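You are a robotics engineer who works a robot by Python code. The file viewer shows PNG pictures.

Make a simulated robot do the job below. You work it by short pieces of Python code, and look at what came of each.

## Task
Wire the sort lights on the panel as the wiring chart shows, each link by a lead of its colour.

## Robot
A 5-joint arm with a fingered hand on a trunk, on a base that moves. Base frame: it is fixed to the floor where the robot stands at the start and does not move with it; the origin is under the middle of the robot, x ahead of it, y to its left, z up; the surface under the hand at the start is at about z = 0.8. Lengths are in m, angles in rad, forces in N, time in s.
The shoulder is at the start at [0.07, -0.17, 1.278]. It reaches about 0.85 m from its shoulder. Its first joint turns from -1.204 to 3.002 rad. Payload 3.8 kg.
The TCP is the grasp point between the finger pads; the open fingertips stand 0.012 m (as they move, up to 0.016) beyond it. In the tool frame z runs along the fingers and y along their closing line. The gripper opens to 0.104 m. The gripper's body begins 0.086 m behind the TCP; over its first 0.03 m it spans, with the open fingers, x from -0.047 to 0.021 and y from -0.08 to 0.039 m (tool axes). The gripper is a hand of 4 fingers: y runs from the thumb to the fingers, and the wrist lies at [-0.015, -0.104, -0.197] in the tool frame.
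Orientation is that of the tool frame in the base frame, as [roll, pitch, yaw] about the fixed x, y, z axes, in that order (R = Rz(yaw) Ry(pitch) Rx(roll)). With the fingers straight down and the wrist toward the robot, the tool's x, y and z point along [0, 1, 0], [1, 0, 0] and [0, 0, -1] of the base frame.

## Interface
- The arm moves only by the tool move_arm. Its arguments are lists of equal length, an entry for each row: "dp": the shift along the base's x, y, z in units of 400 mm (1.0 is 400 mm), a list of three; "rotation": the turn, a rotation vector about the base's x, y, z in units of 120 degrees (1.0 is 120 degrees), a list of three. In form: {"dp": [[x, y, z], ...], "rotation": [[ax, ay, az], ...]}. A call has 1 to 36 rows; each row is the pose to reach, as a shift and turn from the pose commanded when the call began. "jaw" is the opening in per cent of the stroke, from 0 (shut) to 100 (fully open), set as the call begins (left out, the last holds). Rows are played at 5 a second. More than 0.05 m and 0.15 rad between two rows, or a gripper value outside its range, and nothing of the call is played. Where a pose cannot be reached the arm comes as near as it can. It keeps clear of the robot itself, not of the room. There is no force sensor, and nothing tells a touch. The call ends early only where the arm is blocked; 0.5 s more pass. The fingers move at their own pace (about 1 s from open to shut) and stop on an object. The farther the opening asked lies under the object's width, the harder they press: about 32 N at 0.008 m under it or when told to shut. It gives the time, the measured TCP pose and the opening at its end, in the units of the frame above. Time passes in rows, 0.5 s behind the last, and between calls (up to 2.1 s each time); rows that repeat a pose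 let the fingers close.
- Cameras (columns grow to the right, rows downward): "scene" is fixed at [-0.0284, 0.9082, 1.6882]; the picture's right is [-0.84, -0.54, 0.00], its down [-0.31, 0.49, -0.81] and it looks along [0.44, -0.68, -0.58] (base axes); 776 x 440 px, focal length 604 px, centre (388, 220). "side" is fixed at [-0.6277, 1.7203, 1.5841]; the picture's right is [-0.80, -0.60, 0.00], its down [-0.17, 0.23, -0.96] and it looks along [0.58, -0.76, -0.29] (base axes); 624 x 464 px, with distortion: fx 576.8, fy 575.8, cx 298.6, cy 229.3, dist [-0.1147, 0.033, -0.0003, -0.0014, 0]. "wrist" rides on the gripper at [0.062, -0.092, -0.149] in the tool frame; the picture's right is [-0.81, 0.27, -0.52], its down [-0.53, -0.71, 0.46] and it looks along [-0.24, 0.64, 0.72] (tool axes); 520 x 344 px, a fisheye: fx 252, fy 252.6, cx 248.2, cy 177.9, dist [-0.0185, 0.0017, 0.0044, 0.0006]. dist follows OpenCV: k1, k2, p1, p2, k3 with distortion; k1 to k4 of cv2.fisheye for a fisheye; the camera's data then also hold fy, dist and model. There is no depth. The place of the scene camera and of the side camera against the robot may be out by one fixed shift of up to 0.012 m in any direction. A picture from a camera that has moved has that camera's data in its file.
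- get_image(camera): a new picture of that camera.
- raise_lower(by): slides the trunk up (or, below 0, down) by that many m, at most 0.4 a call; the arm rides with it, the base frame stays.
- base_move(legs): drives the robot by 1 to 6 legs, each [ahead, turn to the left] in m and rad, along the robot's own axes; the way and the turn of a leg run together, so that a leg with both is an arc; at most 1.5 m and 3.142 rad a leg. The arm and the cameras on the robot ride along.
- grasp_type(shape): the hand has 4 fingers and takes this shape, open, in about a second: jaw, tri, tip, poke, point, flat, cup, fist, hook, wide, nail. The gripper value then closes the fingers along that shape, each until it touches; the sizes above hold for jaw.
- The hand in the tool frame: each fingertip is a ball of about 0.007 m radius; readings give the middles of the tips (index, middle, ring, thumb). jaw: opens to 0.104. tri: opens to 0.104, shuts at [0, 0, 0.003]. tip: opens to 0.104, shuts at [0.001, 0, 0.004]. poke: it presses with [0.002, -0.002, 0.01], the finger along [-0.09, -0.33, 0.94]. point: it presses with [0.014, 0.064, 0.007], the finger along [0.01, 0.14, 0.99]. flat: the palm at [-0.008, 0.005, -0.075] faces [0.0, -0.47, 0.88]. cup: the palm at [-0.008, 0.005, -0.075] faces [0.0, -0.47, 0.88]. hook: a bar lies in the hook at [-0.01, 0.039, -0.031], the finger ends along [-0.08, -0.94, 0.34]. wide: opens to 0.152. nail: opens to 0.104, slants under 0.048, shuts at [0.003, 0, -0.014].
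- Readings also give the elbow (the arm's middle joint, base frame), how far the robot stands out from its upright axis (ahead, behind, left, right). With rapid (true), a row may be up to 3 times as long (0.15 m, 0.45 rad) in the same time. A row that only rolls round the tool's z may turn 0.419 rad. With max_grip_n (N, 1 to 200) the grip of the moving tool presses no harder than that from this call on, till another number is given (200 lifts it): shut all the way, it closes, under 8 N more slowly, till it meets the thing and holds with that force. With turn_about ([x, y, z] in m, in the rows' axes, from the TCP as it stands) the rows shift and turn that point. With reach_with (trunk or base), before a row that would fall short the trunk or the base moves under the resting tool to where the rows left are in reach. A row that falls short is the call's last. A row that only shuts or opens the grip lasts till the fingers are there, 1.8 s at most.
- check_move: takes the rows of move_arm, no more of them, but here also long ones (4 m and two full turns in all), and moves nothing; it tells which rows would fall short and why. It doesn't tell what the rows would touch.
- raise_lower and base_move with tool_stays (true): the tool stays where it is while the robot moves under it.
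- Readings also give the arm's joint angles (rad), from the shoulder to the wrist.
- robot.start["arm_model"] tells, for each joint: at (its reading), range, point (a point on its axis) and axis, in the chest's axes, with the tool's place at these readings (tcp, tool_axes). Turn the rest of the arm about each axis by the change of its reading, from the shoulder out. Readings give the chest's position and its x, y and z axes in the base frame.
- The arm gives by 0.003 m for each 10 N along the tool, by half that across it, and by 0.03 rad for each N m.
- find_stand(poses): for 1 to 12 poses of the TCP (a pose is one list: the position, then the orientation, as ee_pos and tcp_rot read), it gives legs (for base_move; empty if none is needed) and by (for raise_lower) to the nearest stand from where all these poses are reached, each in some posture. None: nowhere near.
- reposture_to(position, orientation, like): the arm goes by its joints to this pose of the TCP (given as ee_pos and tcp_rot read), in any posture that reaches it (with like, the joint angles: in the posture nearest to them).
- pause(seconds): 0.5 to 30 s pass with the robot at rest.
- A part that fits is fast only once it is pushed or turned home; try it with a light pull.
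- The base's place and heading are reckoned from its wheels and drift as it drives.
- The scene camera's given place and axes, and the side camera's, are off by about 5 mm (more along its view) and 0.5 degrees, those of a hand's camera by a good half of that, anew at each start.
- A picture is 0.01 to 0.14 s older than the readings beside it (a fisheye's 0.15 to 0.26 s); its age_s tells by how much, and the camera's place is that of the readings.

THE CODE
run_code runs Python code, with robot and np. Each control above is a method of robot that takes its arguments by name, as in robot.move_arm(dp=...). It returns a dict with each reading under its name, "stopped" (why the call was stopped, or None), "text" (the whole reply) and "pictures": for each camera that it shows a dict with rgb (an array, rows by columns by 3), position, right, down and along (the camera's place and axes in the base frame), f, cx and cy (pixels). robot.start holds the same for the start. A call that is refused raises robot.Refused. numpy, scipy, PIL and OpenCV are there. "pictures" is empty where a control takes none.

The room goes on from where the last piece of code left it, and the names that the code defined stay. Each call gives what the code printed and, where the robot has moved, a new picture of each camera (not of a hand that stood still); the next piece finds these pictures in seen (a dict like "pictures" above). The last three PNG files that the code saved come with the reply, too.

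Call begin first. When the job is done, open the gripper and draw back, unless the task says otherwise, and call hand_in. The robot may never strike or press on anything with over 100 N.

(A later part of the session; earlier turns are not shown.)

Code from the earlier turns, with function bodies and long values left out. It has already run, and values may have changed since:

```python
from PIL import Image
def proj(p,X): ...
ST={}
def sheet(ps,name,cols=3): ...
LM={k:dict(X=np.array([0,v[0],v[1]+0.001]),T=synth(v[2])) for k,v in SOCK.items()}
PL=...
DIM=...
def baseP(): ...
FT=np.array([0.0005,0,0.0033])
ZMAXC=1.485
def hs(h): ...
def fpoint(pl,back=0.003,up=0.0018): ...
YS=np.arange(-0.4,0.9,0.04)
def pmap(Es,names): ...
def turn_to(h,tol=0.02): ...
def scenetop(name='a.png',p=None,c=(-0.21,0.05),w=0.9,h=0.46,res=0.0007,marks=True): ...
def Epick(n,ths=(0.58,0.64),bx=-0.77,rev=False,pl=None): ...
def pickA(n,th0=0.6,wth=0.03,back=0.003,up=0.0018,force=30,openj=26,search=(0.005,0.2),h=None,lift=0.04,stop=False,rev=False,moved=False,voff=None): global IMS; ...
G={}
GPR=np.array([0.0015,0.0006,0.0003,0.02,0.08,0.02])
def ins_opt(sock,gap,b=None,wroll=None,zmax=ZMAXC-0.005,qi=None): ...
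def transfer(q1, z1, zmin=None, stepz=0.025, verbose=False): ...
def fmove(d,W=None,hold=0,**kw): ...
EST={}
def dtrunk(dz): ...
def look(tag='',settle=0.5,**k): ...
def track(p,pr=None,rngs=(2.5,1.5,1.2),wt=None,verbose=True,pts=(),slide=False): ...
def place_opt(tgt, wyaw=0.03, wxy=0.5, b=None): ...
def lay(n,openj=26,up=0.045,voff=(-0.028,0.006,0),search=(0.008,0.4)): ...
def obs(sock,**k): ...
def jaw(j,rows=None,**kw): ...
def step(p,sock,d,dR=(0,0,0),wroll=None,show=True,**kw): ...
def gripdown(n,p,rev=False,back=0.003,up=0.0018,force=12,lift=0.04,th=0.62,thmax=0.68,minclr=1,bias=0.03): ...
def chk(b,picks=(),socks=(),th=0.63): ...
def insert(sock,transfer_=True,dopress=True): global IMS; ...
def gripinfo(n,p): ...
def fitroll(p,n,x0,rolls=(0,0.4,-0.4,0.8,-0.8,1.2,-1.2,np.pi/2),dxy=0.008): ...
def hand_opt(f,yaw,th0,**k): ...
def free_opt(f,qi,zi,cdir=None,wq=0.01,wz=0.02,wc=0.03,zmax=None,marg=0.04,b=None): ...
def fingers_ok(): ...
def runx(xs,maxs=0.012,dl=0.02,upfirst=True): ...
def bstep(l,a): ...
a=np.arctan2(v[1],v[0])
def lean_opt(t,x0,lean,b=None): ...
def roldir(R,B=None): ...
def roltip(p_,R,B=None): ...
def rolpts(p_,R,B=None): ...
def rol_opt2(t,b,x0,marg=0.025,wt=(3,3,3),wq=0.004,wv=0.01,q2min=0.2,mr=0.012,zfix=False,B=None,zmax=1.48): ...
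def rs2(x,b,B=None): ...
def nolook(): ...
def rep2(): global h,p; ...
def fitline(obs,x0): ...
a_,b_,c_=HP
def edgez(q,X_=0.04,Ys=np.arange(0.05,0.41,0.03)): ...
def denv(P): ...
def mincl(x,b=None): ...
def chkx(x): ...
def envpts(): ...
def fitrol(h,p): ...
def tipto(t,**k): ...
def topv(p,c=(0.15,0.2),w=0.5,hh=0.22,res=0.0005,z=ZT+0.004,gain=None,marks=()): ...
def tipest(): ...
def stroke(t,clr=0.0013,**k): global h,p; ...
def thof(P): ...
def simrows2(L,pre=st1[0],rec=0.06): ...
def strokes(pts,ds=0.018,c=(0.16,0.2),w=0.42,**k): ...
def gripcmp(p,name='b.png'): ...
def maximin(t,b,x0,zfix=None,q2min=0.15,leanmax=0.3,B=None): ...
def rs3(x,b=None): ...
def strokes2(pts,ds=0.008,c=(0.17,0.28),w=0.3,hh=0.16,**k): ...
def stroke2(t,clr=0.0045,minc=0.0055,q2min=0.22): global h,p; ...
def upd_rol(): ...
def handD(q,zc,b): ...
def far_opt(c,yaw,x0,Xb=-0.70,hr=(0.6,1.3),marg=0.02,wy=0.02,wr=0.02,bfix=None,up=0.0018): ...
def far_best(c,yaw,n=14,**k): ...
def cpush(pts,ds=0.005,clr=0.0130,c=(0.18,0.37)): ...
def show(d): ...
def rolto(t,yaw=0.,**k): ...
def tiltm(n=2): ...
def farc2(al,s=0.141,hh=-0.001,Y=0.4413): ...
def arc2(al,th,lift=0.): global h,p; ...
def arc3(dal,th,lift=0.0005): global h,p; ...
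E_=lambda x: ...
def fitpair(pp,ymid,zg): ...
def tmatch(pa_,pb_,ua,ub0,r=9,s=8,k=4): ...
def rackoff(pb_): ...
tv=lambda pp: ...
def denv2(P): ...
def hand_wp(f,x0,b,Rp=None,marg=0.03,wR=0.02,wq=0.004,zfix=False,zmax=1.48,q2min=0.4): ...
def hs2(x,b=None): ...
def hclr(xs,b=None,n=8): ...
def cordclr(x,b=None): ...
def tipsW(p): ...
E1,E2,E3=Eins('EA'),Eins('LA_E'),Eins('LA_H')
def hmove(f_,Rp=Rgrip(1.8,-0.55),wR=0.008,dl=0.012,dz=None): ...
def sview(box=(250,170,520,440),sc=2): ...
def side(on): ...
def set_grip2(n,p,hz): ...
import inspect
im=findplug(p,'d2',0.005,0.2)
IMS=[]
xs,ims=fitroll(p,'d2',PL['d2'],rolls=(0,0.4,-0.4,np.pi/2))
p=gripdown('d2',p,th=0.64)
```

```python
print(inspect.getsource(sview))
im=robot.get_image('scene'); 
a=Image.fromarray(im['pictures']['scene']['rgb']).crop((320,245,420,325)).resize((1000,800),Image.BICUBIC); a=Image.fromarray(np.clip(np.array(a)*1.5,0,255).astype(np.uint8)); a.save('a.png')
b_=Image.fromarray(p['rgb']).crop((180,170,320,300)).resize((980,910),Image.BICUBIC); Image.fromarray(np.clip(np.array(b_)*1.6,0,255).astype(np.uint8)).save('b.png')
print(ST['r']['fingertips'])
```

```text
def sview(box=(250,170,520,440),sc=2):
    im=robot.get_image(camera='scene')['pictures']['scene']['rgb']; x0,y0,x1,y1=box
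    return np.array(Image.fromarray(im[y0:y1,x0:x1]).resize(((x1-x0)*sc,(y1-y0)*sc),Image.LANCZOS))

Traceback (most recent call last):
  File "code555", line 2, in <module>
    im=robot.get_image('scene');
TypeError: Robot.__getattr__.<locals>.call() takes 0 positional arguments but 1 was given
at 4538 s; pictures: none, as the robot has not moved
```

```python
a=sview((320,245,420,325),10); Image.fromarray(np.clip(a*1.5,0,255).astype(np.uint8)).save('a.png')
b_=Image.fromarray(p['rgb']).crop((180,170,320,300)).resize((980,910),Image.BICUBIC); Image.fromarray(np.clip(np.array(b_)*1.6,0,255).astype(np.uint8)).save('b.png')
print(ST['r']['fingertips'])
```

```text
[[0.0009, 0.0104, 0.0047], [-0.0092, -0.002, -0.0581], [-0.0246, -0.0044, -0.0668], [0.0013, -0.0152, 0.0033]]
at 4538 s; pictures: a.png, b.png
```

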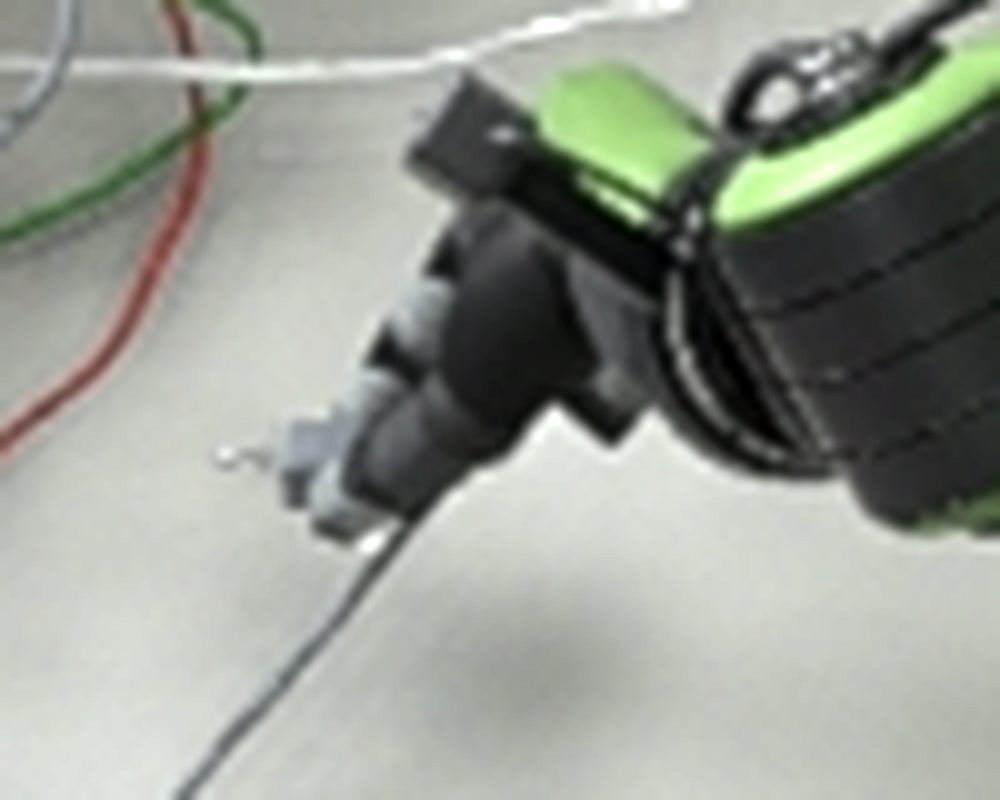

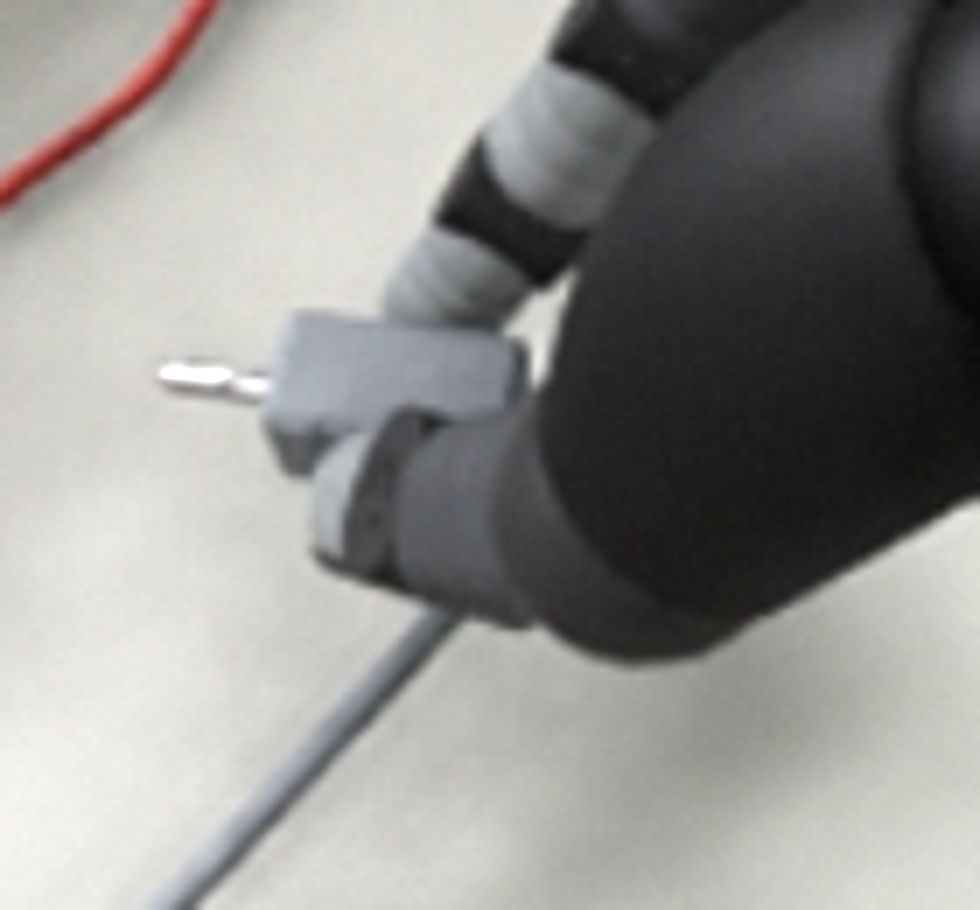

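```python
for pt in ([-0.20,0.16,0.3],[-0.20,0.16,0.2],[-0.20,0.13,0.2],[-0.20,0.13,0.1],[-0.20,0.10,0.1],[-0.21,0.10,0.0]):
    h=hand_opt(fpoint(pt),pt[2]+0.03,0.64,wth=0.02,zmax=ZMAXC-0.04); print(pt,hs(h))
```

```text
[-0.2, 0.16, 0.3] q [-0.32  0.92  1.97 -1.28  2.3 ] zc 1.203 err [ 0. -0.  0.] dyaw 0.00 th 0.64 roll 0.00
[-0.2, 0.16, 0.2] q [-0.26  0.9   2.01 -1.44  2.31] zc 1.184 err [-0. -0.  0.] dyaw 0.00 th 0.64 roll 0.00
[-0.2, 0.13, 0.2] q [-0.32  0.94  1.91 -1.29  2.38] zc 1.212 err [ 0. -0.  0.] dyaw 0.00 th 0.64 roll 0.00
[-0.2, 0.13, 0.1] q [-0.26  0.92  1.94 -1.44  2.39] zc 1.196 err [-0. -0.  0.] dyaw 0.00 th 0.64 roll 0.00
[-0.2, 0.1, 0.1] q [-0.32  0.94  1.84 -1.3   2.44] zc 1.223 err [-0. -0.  0.] dyaw 0.00 th 0.64 roll 0.00
[-0.21, 0.1, 0.0] q [-0.3   0.93  1.89 -1.44  2.48] zc 1.210 err [-0. -0.  0.] dyaw 0.00 th 0.64 roll 0.00
at 4538 s; pictures: none, as the robot has not moved
```

```python
g=place_opt([-0.208,0.16,0.15],wyaw=0.03,wxy=0.5); transfer(g['q'],g['zc']+0.03)
IMS=[]; p=lay('d2')
xs,ims=fitroll(p,'d2',PL['d2'],rolls=(0,0.4,-0.4))
sheet(IMS+ims[:1],'a.png',2); scenetop()
```

```text
place q [-0.21  0.92  2.11 -1.65  2.4 ] zc 1.145 err [-0. -0.  0.] dyaw 0.00 th 0.68 roll 0.00 want th 0.68
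loc n=9 med=0.04 max=0.11 dcam [-0.5  1.   0.5] seg [-0.8462 -0.0371 -0.0967]
d2 [-0.208   0.1604  0.1386] moved [-0.4  0.6 -0.5] score 7.2 q 0.41
   [-0.2083  0.1606] yaw 0.12 roll 6 q 0.48
   [-0.2084  0.1608] yaw 0.11 roll 9 q 0.47
   [-0.2082  0.1603] yaw 0.13 roll -6 q 0.36
at 4551 s; pictures: scene, wrist, side, a.png
```

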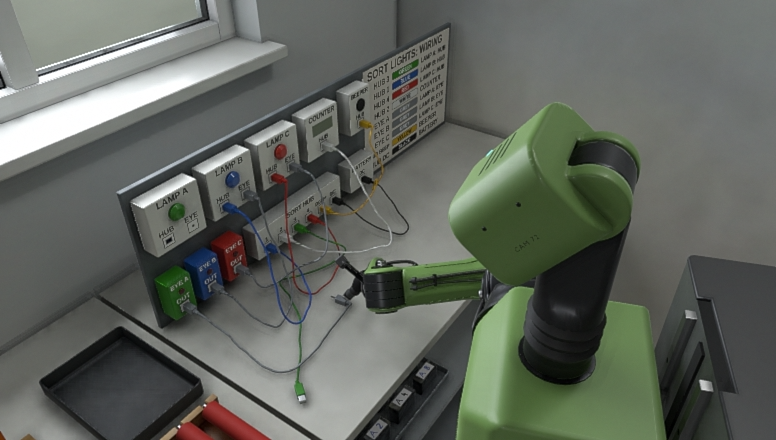

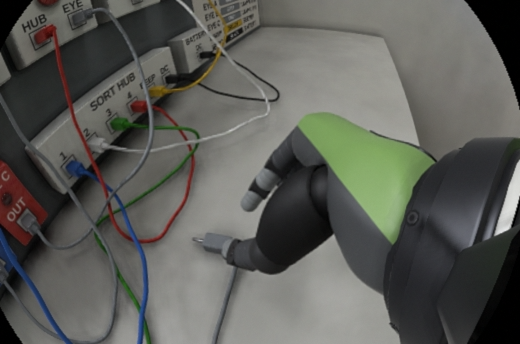

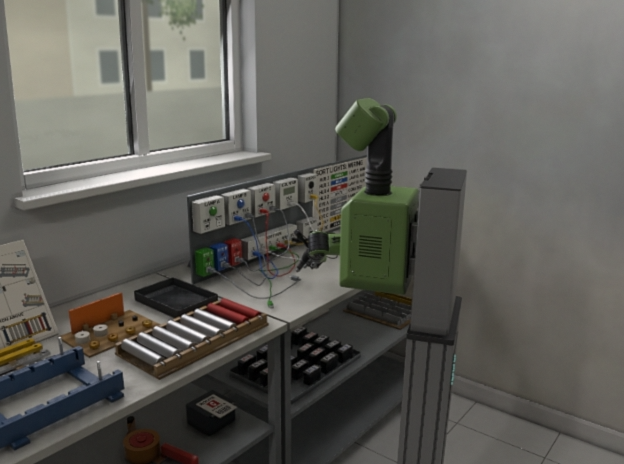

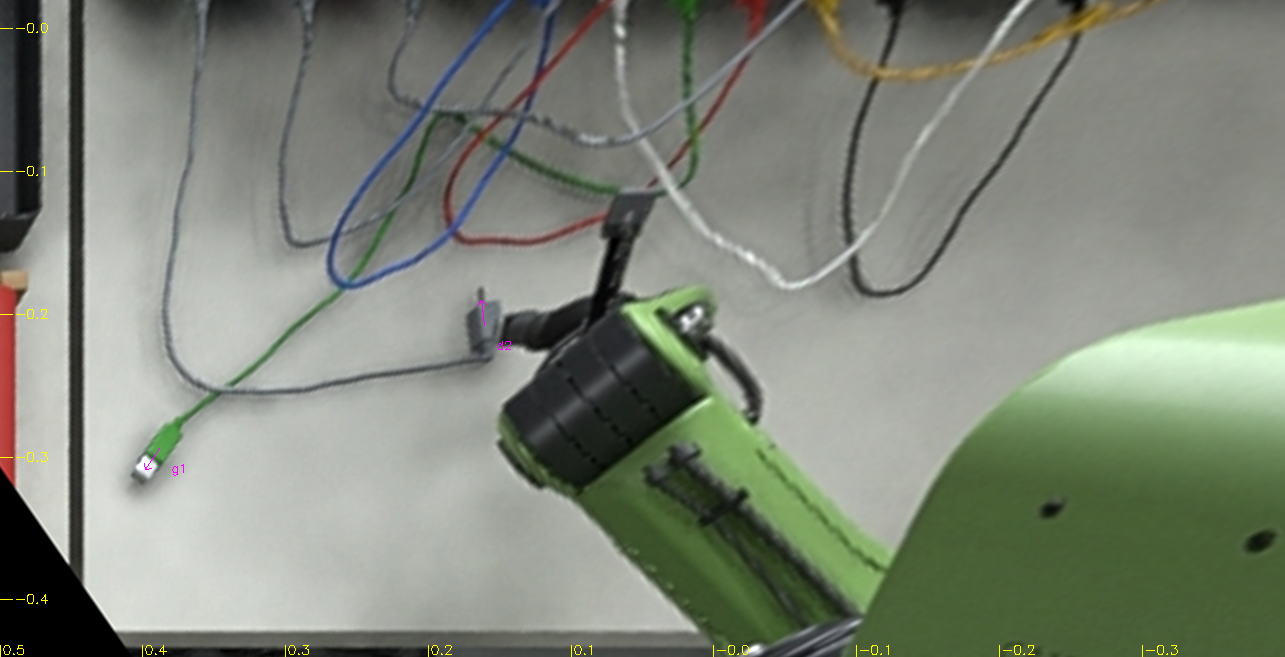

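```python
PL['d2']=[-0.2081,0.1605,0.13]
p=gripdown('d2',p,th=0.64); gripinfo('d2',p); fingers_ok()
```

```text
replan q [-0.23  0.9   2.07 -1.56  2.34] zc 1.169 err [-0.  0. -0.] dyaw 0.00 th 0.64 roll 0.00
clear [(10, 'table')]
  align d [ 0.3 -0.7  0. ] dR [-5. -1. -1.] dz 0.0 left [1. 5. 0.]
err(along,left,up) [-0.1 -0.2 20.8] dyaw 0.001 th 0.63 roll 0.002
d2 [-0.208   0.1602  0.1476] moved [ 0.1 -0.3  1. ] score 0.0 q 0.33
err(along,left,up) [0.3 0.7 0.5] dyaw -0.017 th 0.63 roll 0.002
  square: dz 2.7 left [-0. -0. -0.]
d2 [-0.2082  0.1603  0.1489] moved [-0.2  0.1  0.1] score 0.0 q 0.37
err(along,left,up) [0.3 0.8 0.8] dyaw -0.003 th 0.63 roll -0.002
grip 0.011 [0.0011, 0.0101, 0.0042] [0.0008, -0.0141, 0.0025]
d2 [-0.2086  0.1623  0.217 ] moved [-0.4  2.   3.9] score 4.6 q 0.38
grip 0.0105
grip: pinch in plug frame [-2.7 -1.4  2.1] yaw in hand 0.020 q 0.37
  inhand d(mm) [-0.1  0.1 -0. ] rot(deg r,p,y) [-0.   0.9 -0.3] q 0.47
skew -0.015 pinch [-2.6 -1.6  2.1] th 0.65
    0.0105 [0.0013, 0.0112, 0.0032] [0.0008, -0.0141, 0.0025]
at 4564 s; pictures: scene, wrist, side, a.png, g.png
```

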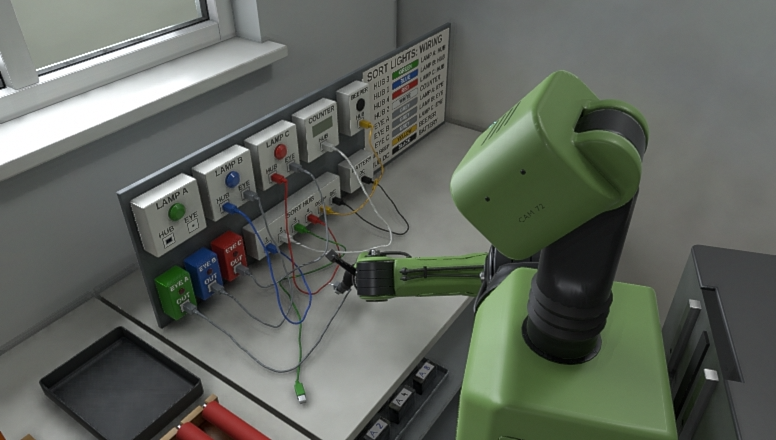

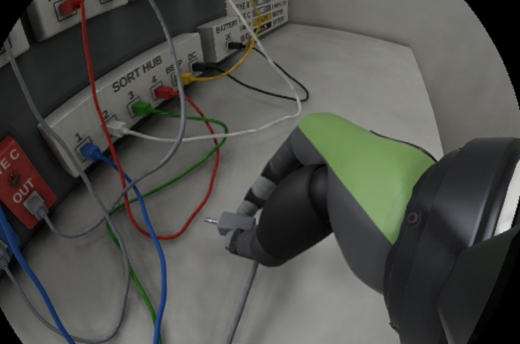

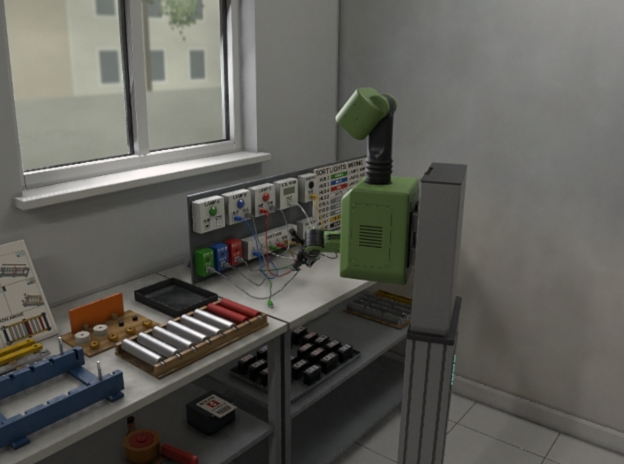

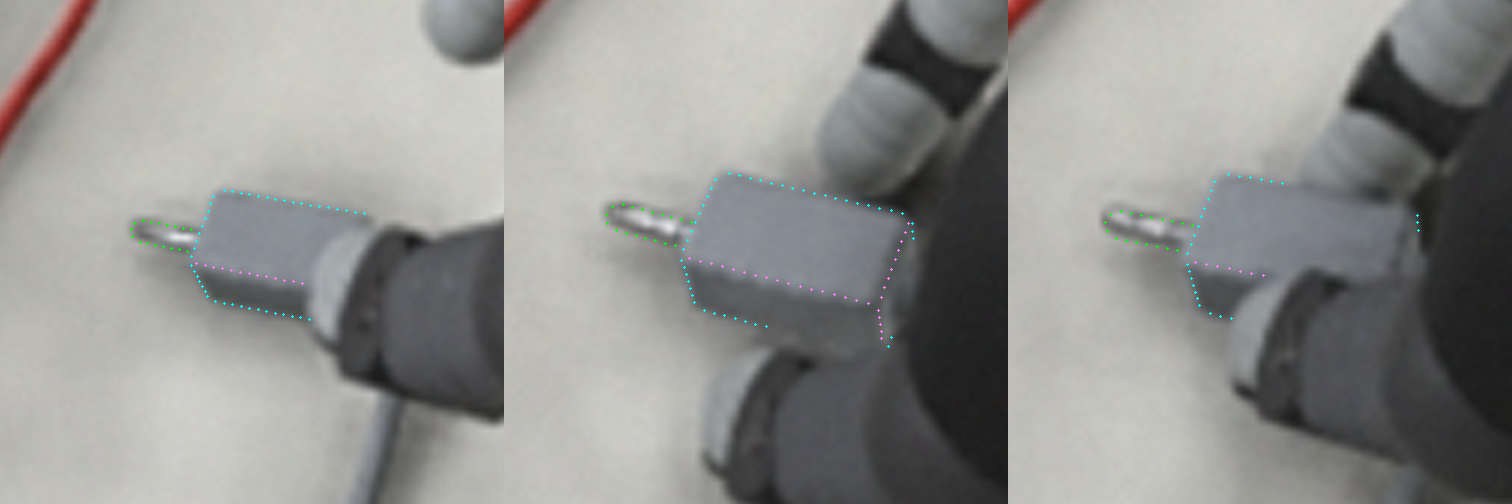

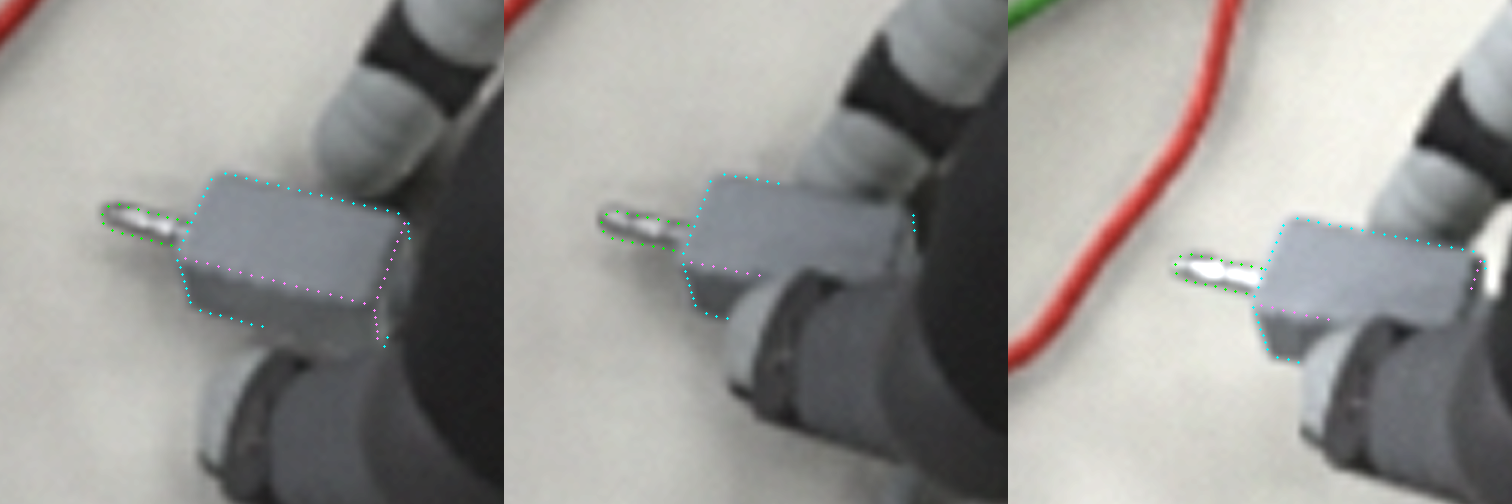

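```python
jaw(0,rows=2,max_grip_n=18); dtrunk(0.06)
cd=np.array([-1,0.1,0.]); cd/=np.linalg.norm(cd)
q1,z1=free_opt(np.array([-0.29,0.20,0.96]),ST['q'],ST['cp'][2]+0.06,cdir=cd); transfer(q1,z1)
turn_to(0.60); EST.clear(); p=look(); print(baseP(),(p['tp']+p['tR']@FT).round(3),ST['r']['grip_width'])
q1,z1=free_opt(np.array([-0.29,0.20,0.98]),ST['q'],ST['cp'][2]+0.06,cdir=cd); transfer(q1,z1)
turn_to(0.85); EST.clear(); p=look(); print(baseP(),(p['tp']+p['tR']@FT).round(3),ST['r']['grip_width'])
IMS=[track(p)]; sheet(IMS,'a.png',1)
q1,z1=ins_opt('LA_E',0.08)
```

```text
f [-0.29  0.2   0.96] q [-0.34  0.71  2.16 -1.65  2.61] zc 1.380 err [ 0. -0. -0.] cord [-1.    0.07  0.03] hand [ 0.59  0.16 -0.79]
loc n=15 med=0.09 max=0.32 dcam [ 0.6 -0.2  0.4] seg [-0.8444 -0.0386 -0.0934]
[-0.782   0.4551  0.6021] [-0.242  0.325  0.96 ] 0.0098
f [-0.29  0.2   0.98] q [-0.57  0.84  2.07 -1.73  2.91] zc 1.434 err [0. 0. 0.] cord [-0.99  0.11  0.08] hand [ 0.54 -0.01 -0.84]
loc n=17 med=0.06 max=0.33 dcam [0.1 1.3 0. ] seg [-0.844  -0.0378 -0.0925]
[-0.7826  0.4556  0.8475] [-0.243  0.329  0.98 ] 0.0095
  inhand d(mm) [ 0.9 -0.   0. ] rot(deg r,p,y) [-0.3  0.2 -0.5] q 0.37
ins LA_E q [-0.17  0.85  1.69 -1.72  2.72] zc 1.444 err [ 0.  0. -0.] [-0. -0. -0.] [(0.219, 'ring'), (0.12, 'thumb'), (0.9, 'upper')]
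at 4587 s; pictures: scene, wrist, side, a.png
```

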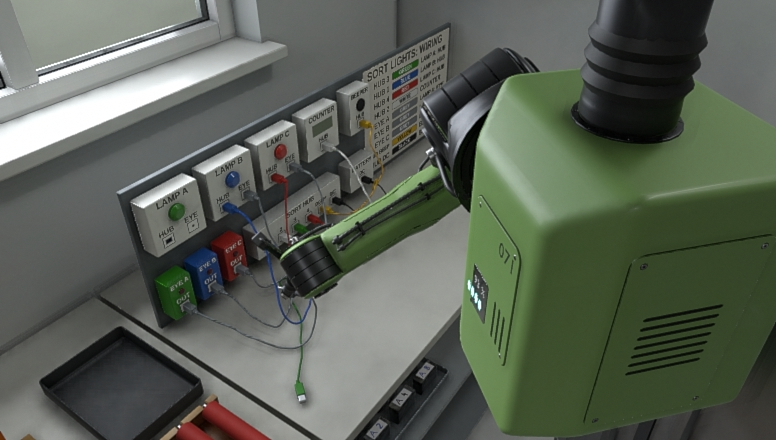

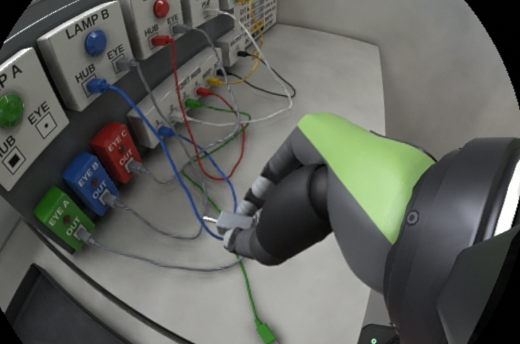

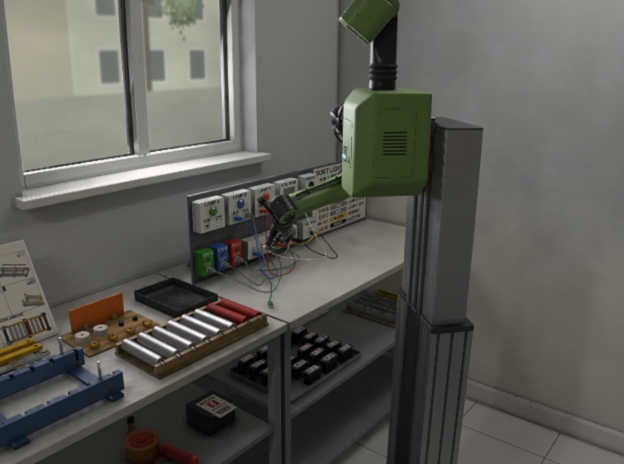

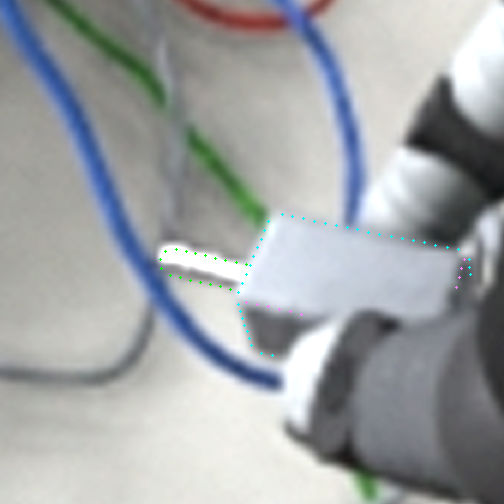

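```python
s='LA_E'
transfer(q1,z1); IMS=[]; p=obs(s); p=insert(s,dopress=False); fingers_ok()
```

```text
inhand d(mm) [1.1 0.2 0. ] rot(deg r,p,y) [ 0.1 -0.6 -0.1] q 0.39
tip(x,y,z) [-79.99   0.64   0.5 ]  roll,pitch,yaw [ 0.2 -0.6  0.2] n 16
ins LA_E q [-0.01  0.86  1.51 -1.66  2.58] zc 1.429 err [-0. -0.  0.] [0. 0. 0.] [(0.22, 'ring'), (0.068, 'thumb'), (0.927, 'upper')]
  inhand d(mm) [1.  0.4 0. ] rot(deg r,p,y) [ 0.3 -2.5 -0. ] q 0.49
tip(x,y,z) [-27.49   0.77   0.36]  roll,pitch,yaw [ 0.5 -1.8  0. ] n 11
  move [15.5 -0.8 -0.4] dz -3.9 left deg [0. 0. 0.]
  inhand d(mm) [1.1 0.3 0. ] rot(deg r,p,y) [ 0.2 -1.7  0. ] q 0.42
tip(x,y,z) [-12.76   0.36  -1.33]  roll,pitch,yaw [-0.1  0.8  0.1] n 7
  move [ 8.8 -0.4  1.3] dz 0.0 left deg [0.6 0.  0. ]
  inhand d(mm) [ 1.1 -0.   0.1] rot(deg r,p,y) [ 0.3 -2.6 -0.1] q 0.48
tip(x,y,z) [-4.48  0.28  0.17]  roll,pitch,yaw [ 0.7 -0.8  0. ] n 7
  move [ 3.  -0.3 -0.2] dz 0.0 left deg [0.5 0.  0. ]
  inhand d(mm) [ 1.2 -0.1  0.1] rot(deg r,p,y) [ 0.3 -3.  -0.2] q 0.42
tip(x,y,z) [-1.39 -0.31  0.77]  roll,pitch,yaw [ 0.6 -0.7  0. ] n 6
  move [-0.1  0.3 -0.8] dz 0.0 left deg [0.4 0.  0. ]
  inhand d(mm) [ 1.1 -0.   0.1] rot(deg r,p,y) [ 0.3 -2.8 -0.3] q 0.40
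tip(x,y,z) [-2.32 -0.21 -0.51]  roll,pitch,yaw [ 0.4  0.5 -0.6] n 6
hand th 0.58 q [ 0.11  0.84  1.37 -1.63  2.48]
cmd 0.2 n 5 lag [ 0.4 -0.4 -0.2] | inhand [-0.2  0.1  0. ] [0.3 0.3 0.4] q 0.43 | tip(x,y,z) [ 0.41 -0.31 -0.78]  roll,pitch,yaw [ 0.7  0.8 -0.2]
cmd 2.7 n 4 lag [-1.2 -0.1  0.5] | inhand [-1.1 -0.3  0. ] [0.1 0.7 1.1] q 0.41 | tip(x,y,z) [ 0.7  -0.35 -0.49]  roll,pitch,yaw [0.8 1.4 0.6]
cmd 5.2 n 4 lag [-1.6  0.1  0.6] | inhand [-1.7 -0.3  0. ] [0.2 1.1 1.5] q 0.43 | tip(x,y,z) [ 0.95 -0.12 -0.05]  roll,pitch,yaw [1.  1.9 1. ]
entered False
    0.0094 [0.0013, 0.0112, 0.0032] [0.0002, -0.0134, 0.0022]
at 4603 s; pictures: scene, wrist, side, a.png
```

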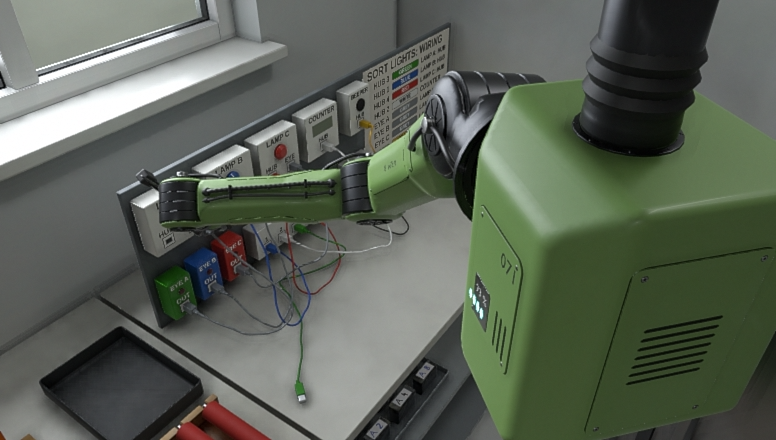

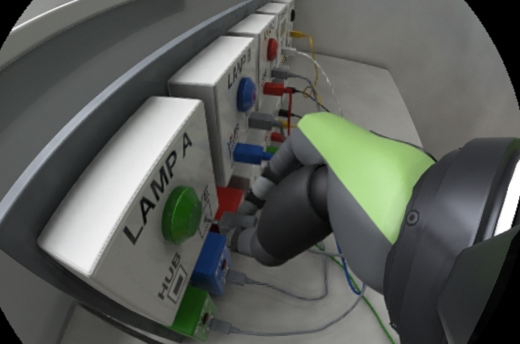

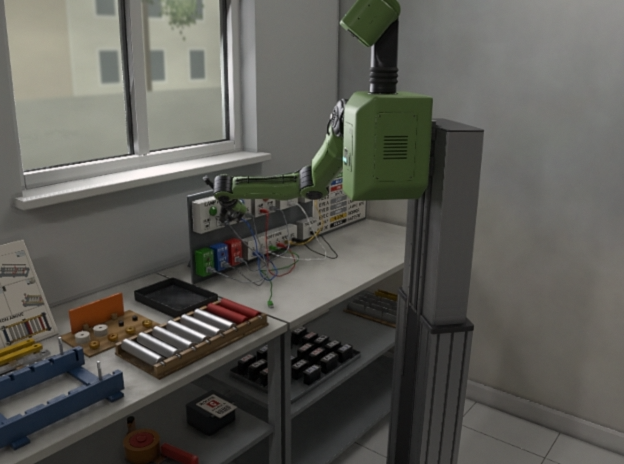

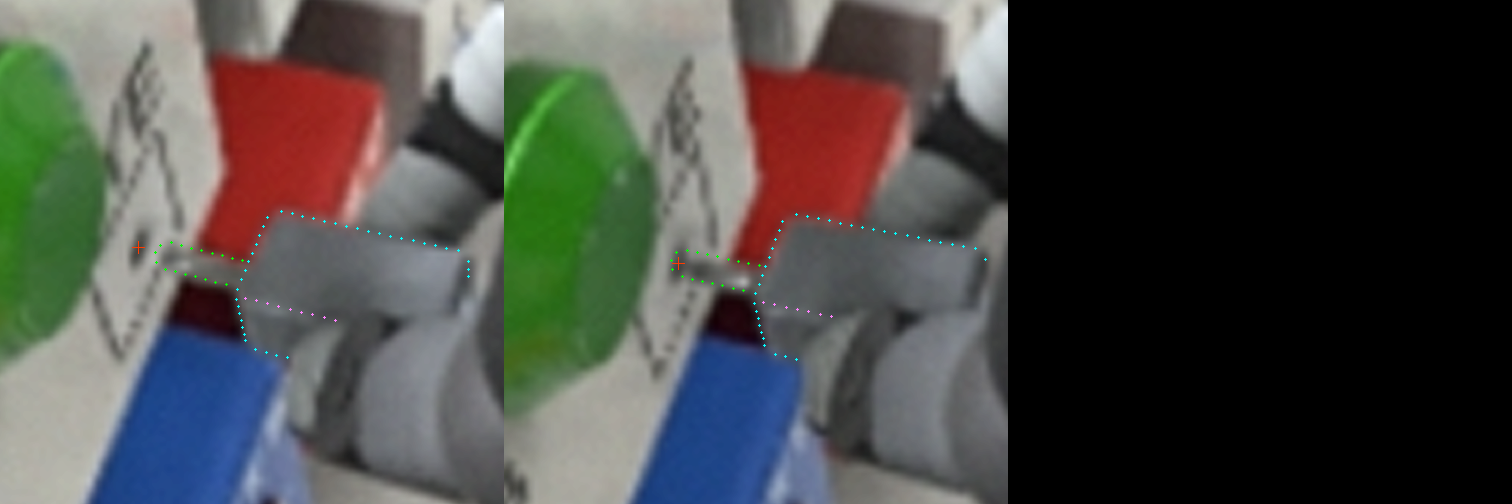

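```python
print(LM['LA_E'], LM['LB_E']['X'], LM['LC_E']['X'],LM['LA_H']['X'])
IMS=[]; p=step(p,s,[-0.0065,0,0]); p=obs(s)
c=proj(p['P'],LM[s]['X'])[0]; print(c)
b_=Image.fromarray(p['rgb']).crop((190,195,260,250)).resize((980,770),Image.BICUBIC); Image.fromarray(np.clip(np.array(b_)*1.7,0,255).astype(np.uint8)).save('b.png')
sheet(IMS,'a.png',2)
```

```text
{'X': array([-0.    ,  0.3292,  1.0173]), 'T': array([[1., 1., 1., ..., 1., 1., 1.],
       [1., 1., 1., ..., 1., 1., 1.],
       [1., 1., 1., ..., 1., 1., 1.],
       ...,
       [1., 1., 1., ..., 1., 1., 1.],
       [1., 1., 1., ..., 1., 1., 1.],
       [1., 1., 1., ..., 1., 1., 1.]], shape=(83, 100), dtype=float32)} [-0.      0.1945  1.0174] [0.     0.0598 1.0175] [-0.      0.3852  1.0173]
cmd -1.3 n 2 lag [ 2.4  0.8 -0.9] | inhand [-0.  0.  0.] [ 0.3 -0.7 -1.5] q 0.46 | tip(x,y,z) [-1.27 -0.55 -0.13]  roll,pitch,yaw [ 0.9 -0.1 -2.1]
  inhand d(mm) [ 1.1 -0.   0.1] rot(deg r,p,y) [ 0.6 -4.4 -0.8] q 0.39
tip(x,y,z) [-0.75 -0.97 -0.27]  roll,pitch,yaw [ 0.7 -1.  -1.1] n 6
[200.4564 216.7782]
at 4605 s; pictures: scene, wrist, side, b.png, a.png
```

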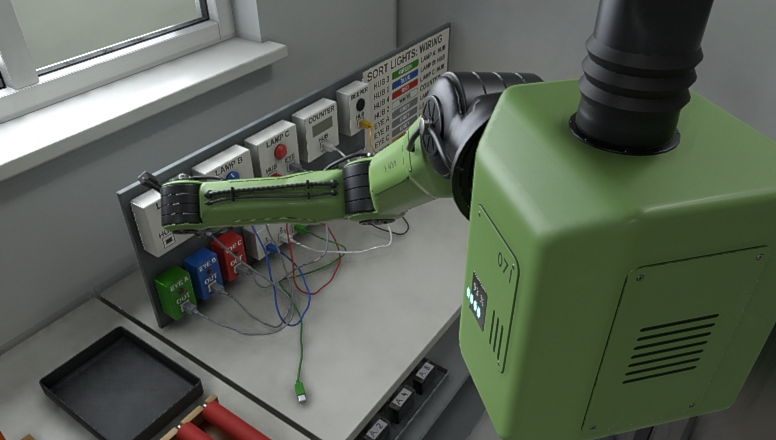

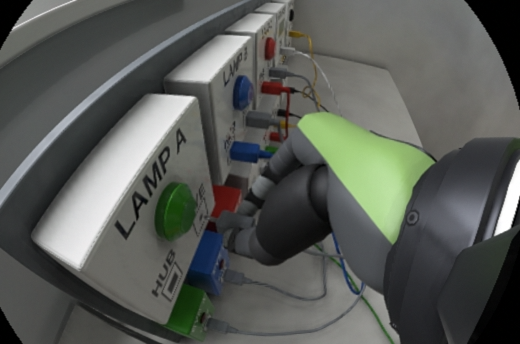

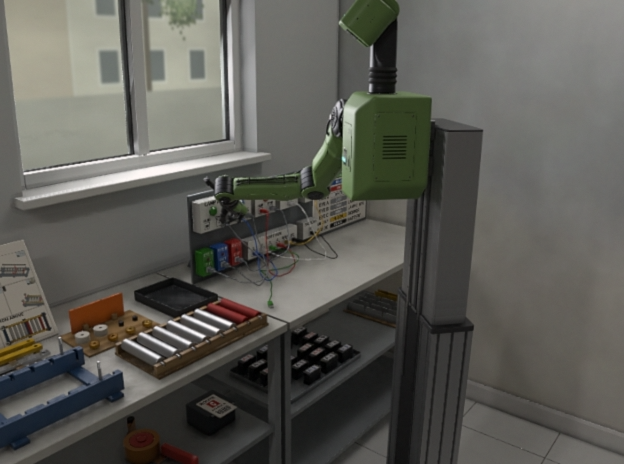

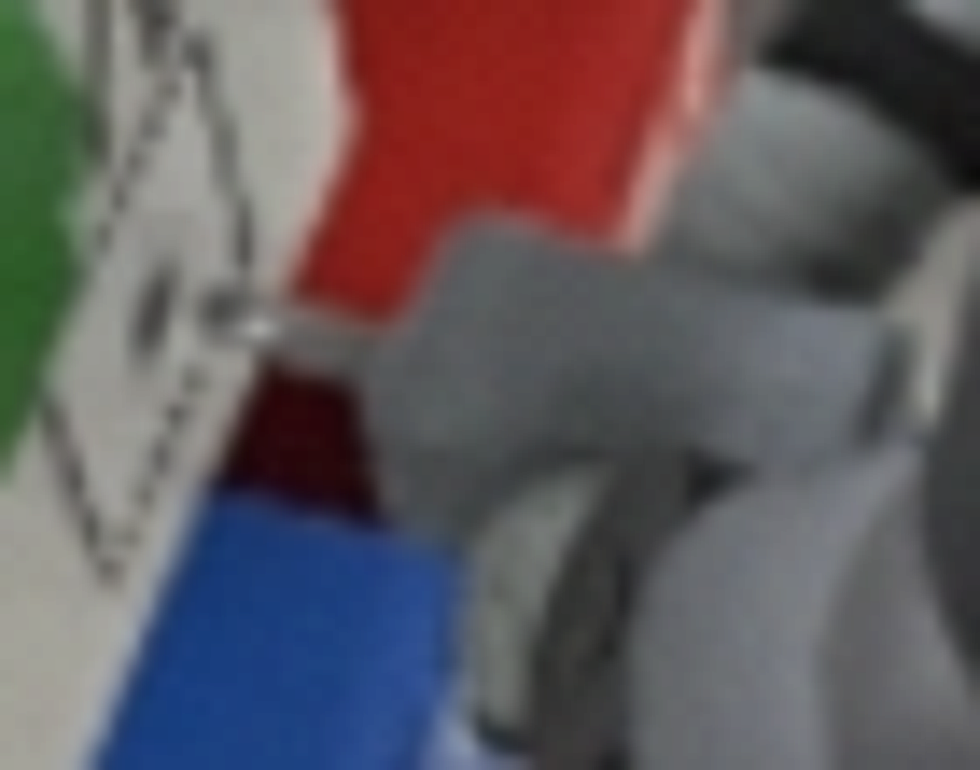

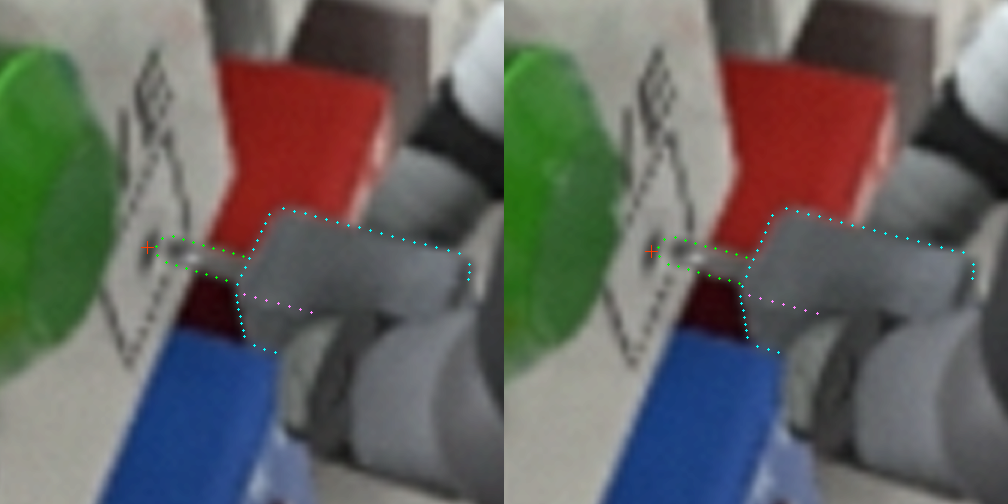

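```python
print(DIM['j'])
fmove([-0.035,0,0]); IMS=[]; p=obs(s); fmove([-0.04,0,0]); p=obs(s); p=obs(s); fmove([-0.03,0.0,0]); p=obs(s); sheet(IMS,'a.png',4)
```

```text
{'L': 0.026, 'W': 0.014, 'H': 0.013, 'tl': 0.014, 'tw': 0.0035}
  inhand d(mm) [0.4 0.2 0.1] rot(deg r,p,y) [ 0.4 -2.2  0.4] q 0.40
tip(x,y,z) [-37.13   0.15  -0.45]  roll,pitch,yaw [-1.3  1.1  0. ] n 11
  inhand d(mm) [-0.  -0.   0.1] rot(deg r,p,y) [-0.   1.7 -0.1] q 0.37
tip(x,y,z) [-76.86  -0.29  -2.12]  roll,pitch,yaw [-3.1  4.6 -0.5] n 16
  inhand d(mm) [0.7 0.1 0.1] rot(deg r,p,y) [ 0.2 -1.2 -0.4] q 0.37
tip(x,y,z) [-75.92  -0.24  -0.71]  roll,pitch,yaw [-2.9  1.7 -0.8] n 16
  inhand d(mm) [0.8 0.1 0.1] rot(deg r,p,y) [ 0.2 -0.8 -0.7] q 0.37
tip(x,y,z) [-105.85   -0.47   -0.3 ]  roll,pitch,yaw [-3.3  1.7 -1. ] n 18
at 4611 s; pictures: scene, wrist, side
```

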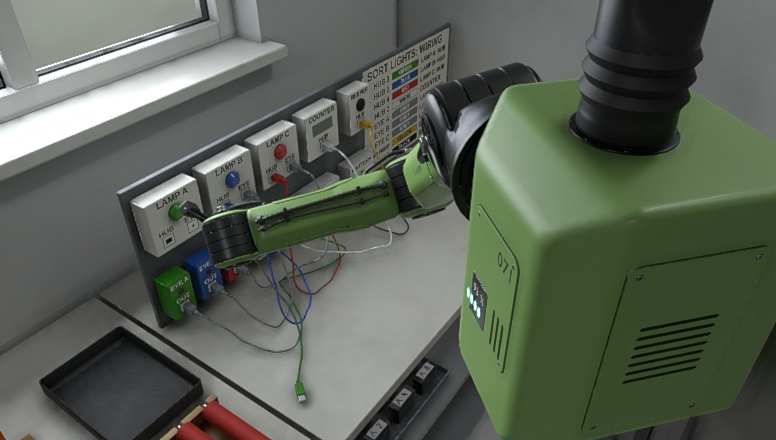

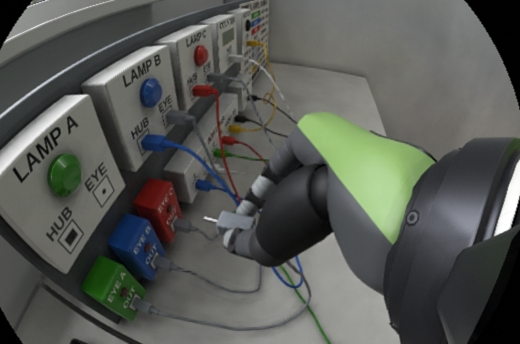

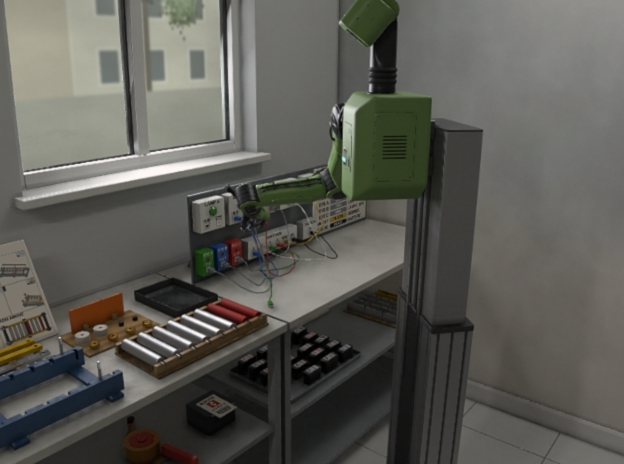

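```python
print(GPR); GPR0=GPR.copy()
G.pop('xref',None)
X_=[]
for i in range(3):
    p=obs(s); X_.append(G['x'].copy())
xm=np.mean(X_,axis=0); print((xm[:3]*1000).round(2),np.degrees(xm[3:]).round(2))
G['xref']=xm.copy(); G['x']=xm.copy(); GPR=GPR0.copy(); GPR[4]=0.002; GPR[0]=0.0002
p=insert(s,dopress=False); fingers_ok()
```

```text
[0.0015 0.0006 0.0003 0.02   0.08   0.02  ]
  inhand d(mm) [0.3 0.1 0. ] rot(deg r,p,y) [-0.1  0.1 -0.1] q 0.35
tip(x,y,z) [-106.55   -0.2    -0.95]  roll,pitch,yaw [-3.5  2.6 -0.4] n 17
  inhand d(mm) [ 0. -0.  0.] rot(deg r,p,y) [-0.2  0.7 -0.1] q 0.34
tip(x,y,z) [-106.98   -0.35   -1.29]  roll,pitch,yaw [-3.6  3.3 -0.5] n 17
  inhand d(mm) [ 0. -0.  0.] rot(deg r,p,y) [-0.2  0.6 -0.1] q 0.38
tip(x,y,z) [-106.93   -0.32   -1.19]  roll,pitch,yaw [-3.6  3.1 -0.5] n 17
[0.12 0.02 0.01] [-0.14  0.48 -0.11]
ins LA_E q [-0.02  0.87  1.53 -1.66  2.61] zc 1.424 err [-0. -0.  0.] [0. 0. 0.] [(0.219, 'ring'), (0.067, 'thumb'), (0.925, 'upper')]
  inhand d(mm) [0.3 0.3 0.2] rot(deg r,p,y) [ 0.   0.5 -0.3] q 0.17
tip(x,y,z) [-26.85  -0.25   0.28]  roll,pitch,yaw [ 0.2  0.  -0.7] n 11
  move [14.8  0.2 -0.3] dz -8.3 left deg [0. 0. 0.]
  inhand d(mm) [0.5 0.4 0.3] rot(deg r,p,y) [ 0.2  0.5 -0.4] q 0.33
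tip(x,y,z) [-12.12  -0.22  -0.6 ]  roll,pitch,yaw [ 0.1 -0.1  0.3] n 8
  move [8.1 0.2 0.6] dz 0.0 left deg [0.6 0.  0. ]
  inhand d(mm) [0.5 0.4 0.3] rot(deg r,p,y) [ 0.3  0.5 -0.3] q 0.35
tip(x,y,z) [-2.95  0.65 -0.94]  roll,pitch,yaw [ 0.9  0.3 -0. ] n 7
  move [ 1.5 -0.6  0.9] dz 0.0 left deg [0.9 0.  0. ]
  inhand d(mm) [0.5 0.5 0.3] rot(deg r,p,y) [ 0.2  0.5 -0.1] q 0.36
tip(x,y,z) [-1.59  0.04 -0.02]  roll,pitch,yaw [0.8 0.2 0.1] n 7
hand th 0.64 q [ 0.07  0.87  1.43 -1.62  2.54]
cmd 0.9 n 7 lag [-0.1 -0.5  0.7] | inhand [ 0.3 -0.   0. ] [ 0.3 -0.2  0. ] q 0.41 | tip(x,y,z) [ 1.14 -0.4   0.82]  roll,pitch,yaw [ 1.3 -0.3  0.1]
cmd 3.4 n 6 lag [-0.5 -0.5  0.4] | inhand [ 1.1 -0.2  0. ] [-0.1  1.8  0.4] q 0.37 | tip(x,y,z) [ 3.86 -0.88  0.15]  roll,pitch,yaw [0.9 1.6 0.6]
cmd 5.9 n 7 lag [0.1 1.3 0.2] | inhand [-1.5 -0.   0. ] [ 0.2 -1.7 -0.9] q 0.37 | tip(x,y,z) [ 4.03 -0.09  2.1 ]  roll,pitch,yaw [ 1.4 -1.8 -0.6]
entered True
    0.0094 [0.0013, 0.0112, 0.0032] [0.0008, -0.0146, 0.0035]
at 4626 s; pictures: scene, wrist, side, a.png
```

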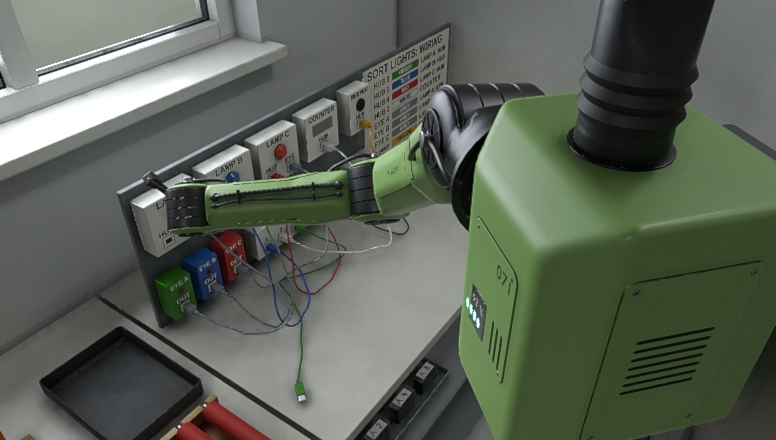

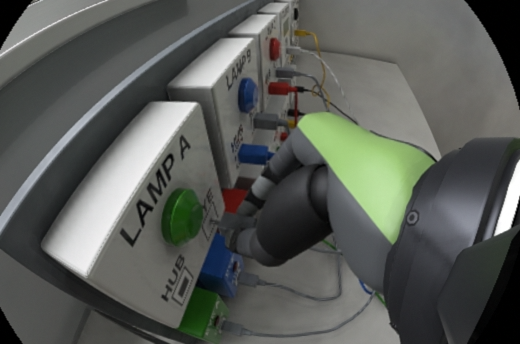

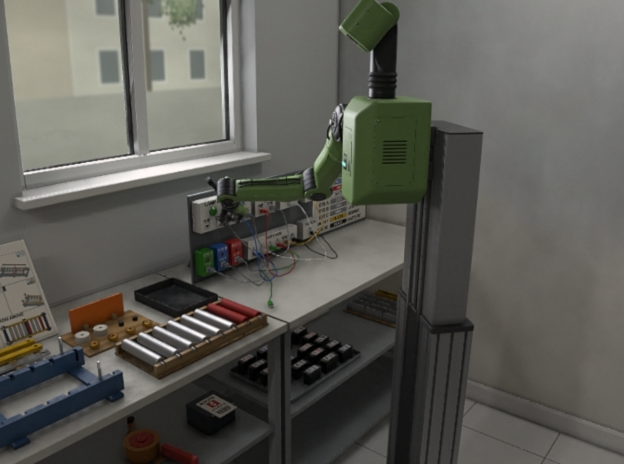

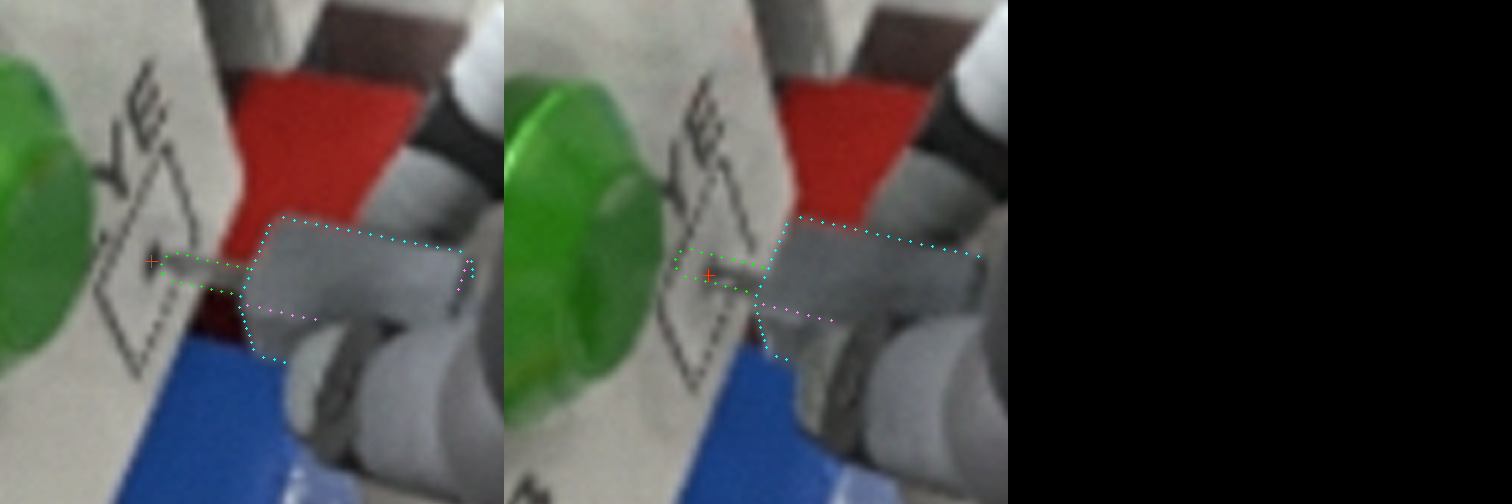

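```python
GPR=GPR0.copy()
jaw(0,rows=3,max_grip_n=29); IMS=[]; fingers_ok()
for i in range(4):
    p=step(p,s,[0.003,0,-0.0005 if i<2 else 0])
    if not fingers_ok(): break
sheet(IMS,'a.png',4)
```

```text
0.0077 [0.0003, 0.0101, 0.0036] [0.0012, -0.0123, 0.0014]
cmd 8.9 n 6 lag [-0.9 -0.4 -0.4] | inhand [-1.5 -0.4  0. ] [ 0.3 -0.4  0. ] q 0.28 | tip(x,y,z) [ 6.19 -0.4   0.51]  roll,pitch,yaw [ 1.6 -0.4  0.3]
    0.0077 [0.0003, 0.0101, 0.0036] [0.0012, -0.0123, 0.0014]
cmd 11.9 n 6 lag [-1.1  0.   0.6] | inhand [-2.2 -0.6  0. ] [-0.1  0.6 -0.2] q 0.32 | tip(x,y,z) [ 7.33 -0.63  0.04]  roll,pitch,yaw [1.4 0.6 0.3]
    0.0077 [0.0003, 0.0101, 0.0036] [0.0012, -0.0123, 0.0014]
cmd 14.9 n 4 lag [-1.5 -0.3 -0.2] | inhand [-2.8 -0.6  0. ] [-0.   0.5  0.6] q 0.25 | tip(x,y,z) [ 8.24 -0.47 -0.05]  roll,pitch,yaw [1.8 0.4 0.9]
    0.0077 [0.0003, 0.0101, 0.0036] [-0.0002, -0.0123, 0.0019]
cmd 17.9 n 2 lag [-1.7 -0.1 -0. ] | inhand [-3.2 -0.6  0. ] [-0.1  0.7  0.5] q 0.27 | tip(x,y,z) [ 9.2  -0.67 -0.23]  roll,pitch,yaw [1.8 0.7 0.8]
    0.0075 [0.0003, 0.0101, 0.0036] [-0.0002, -0.0123, 0.0019]
at 4631 s; pictures: scene, wrist, side
```

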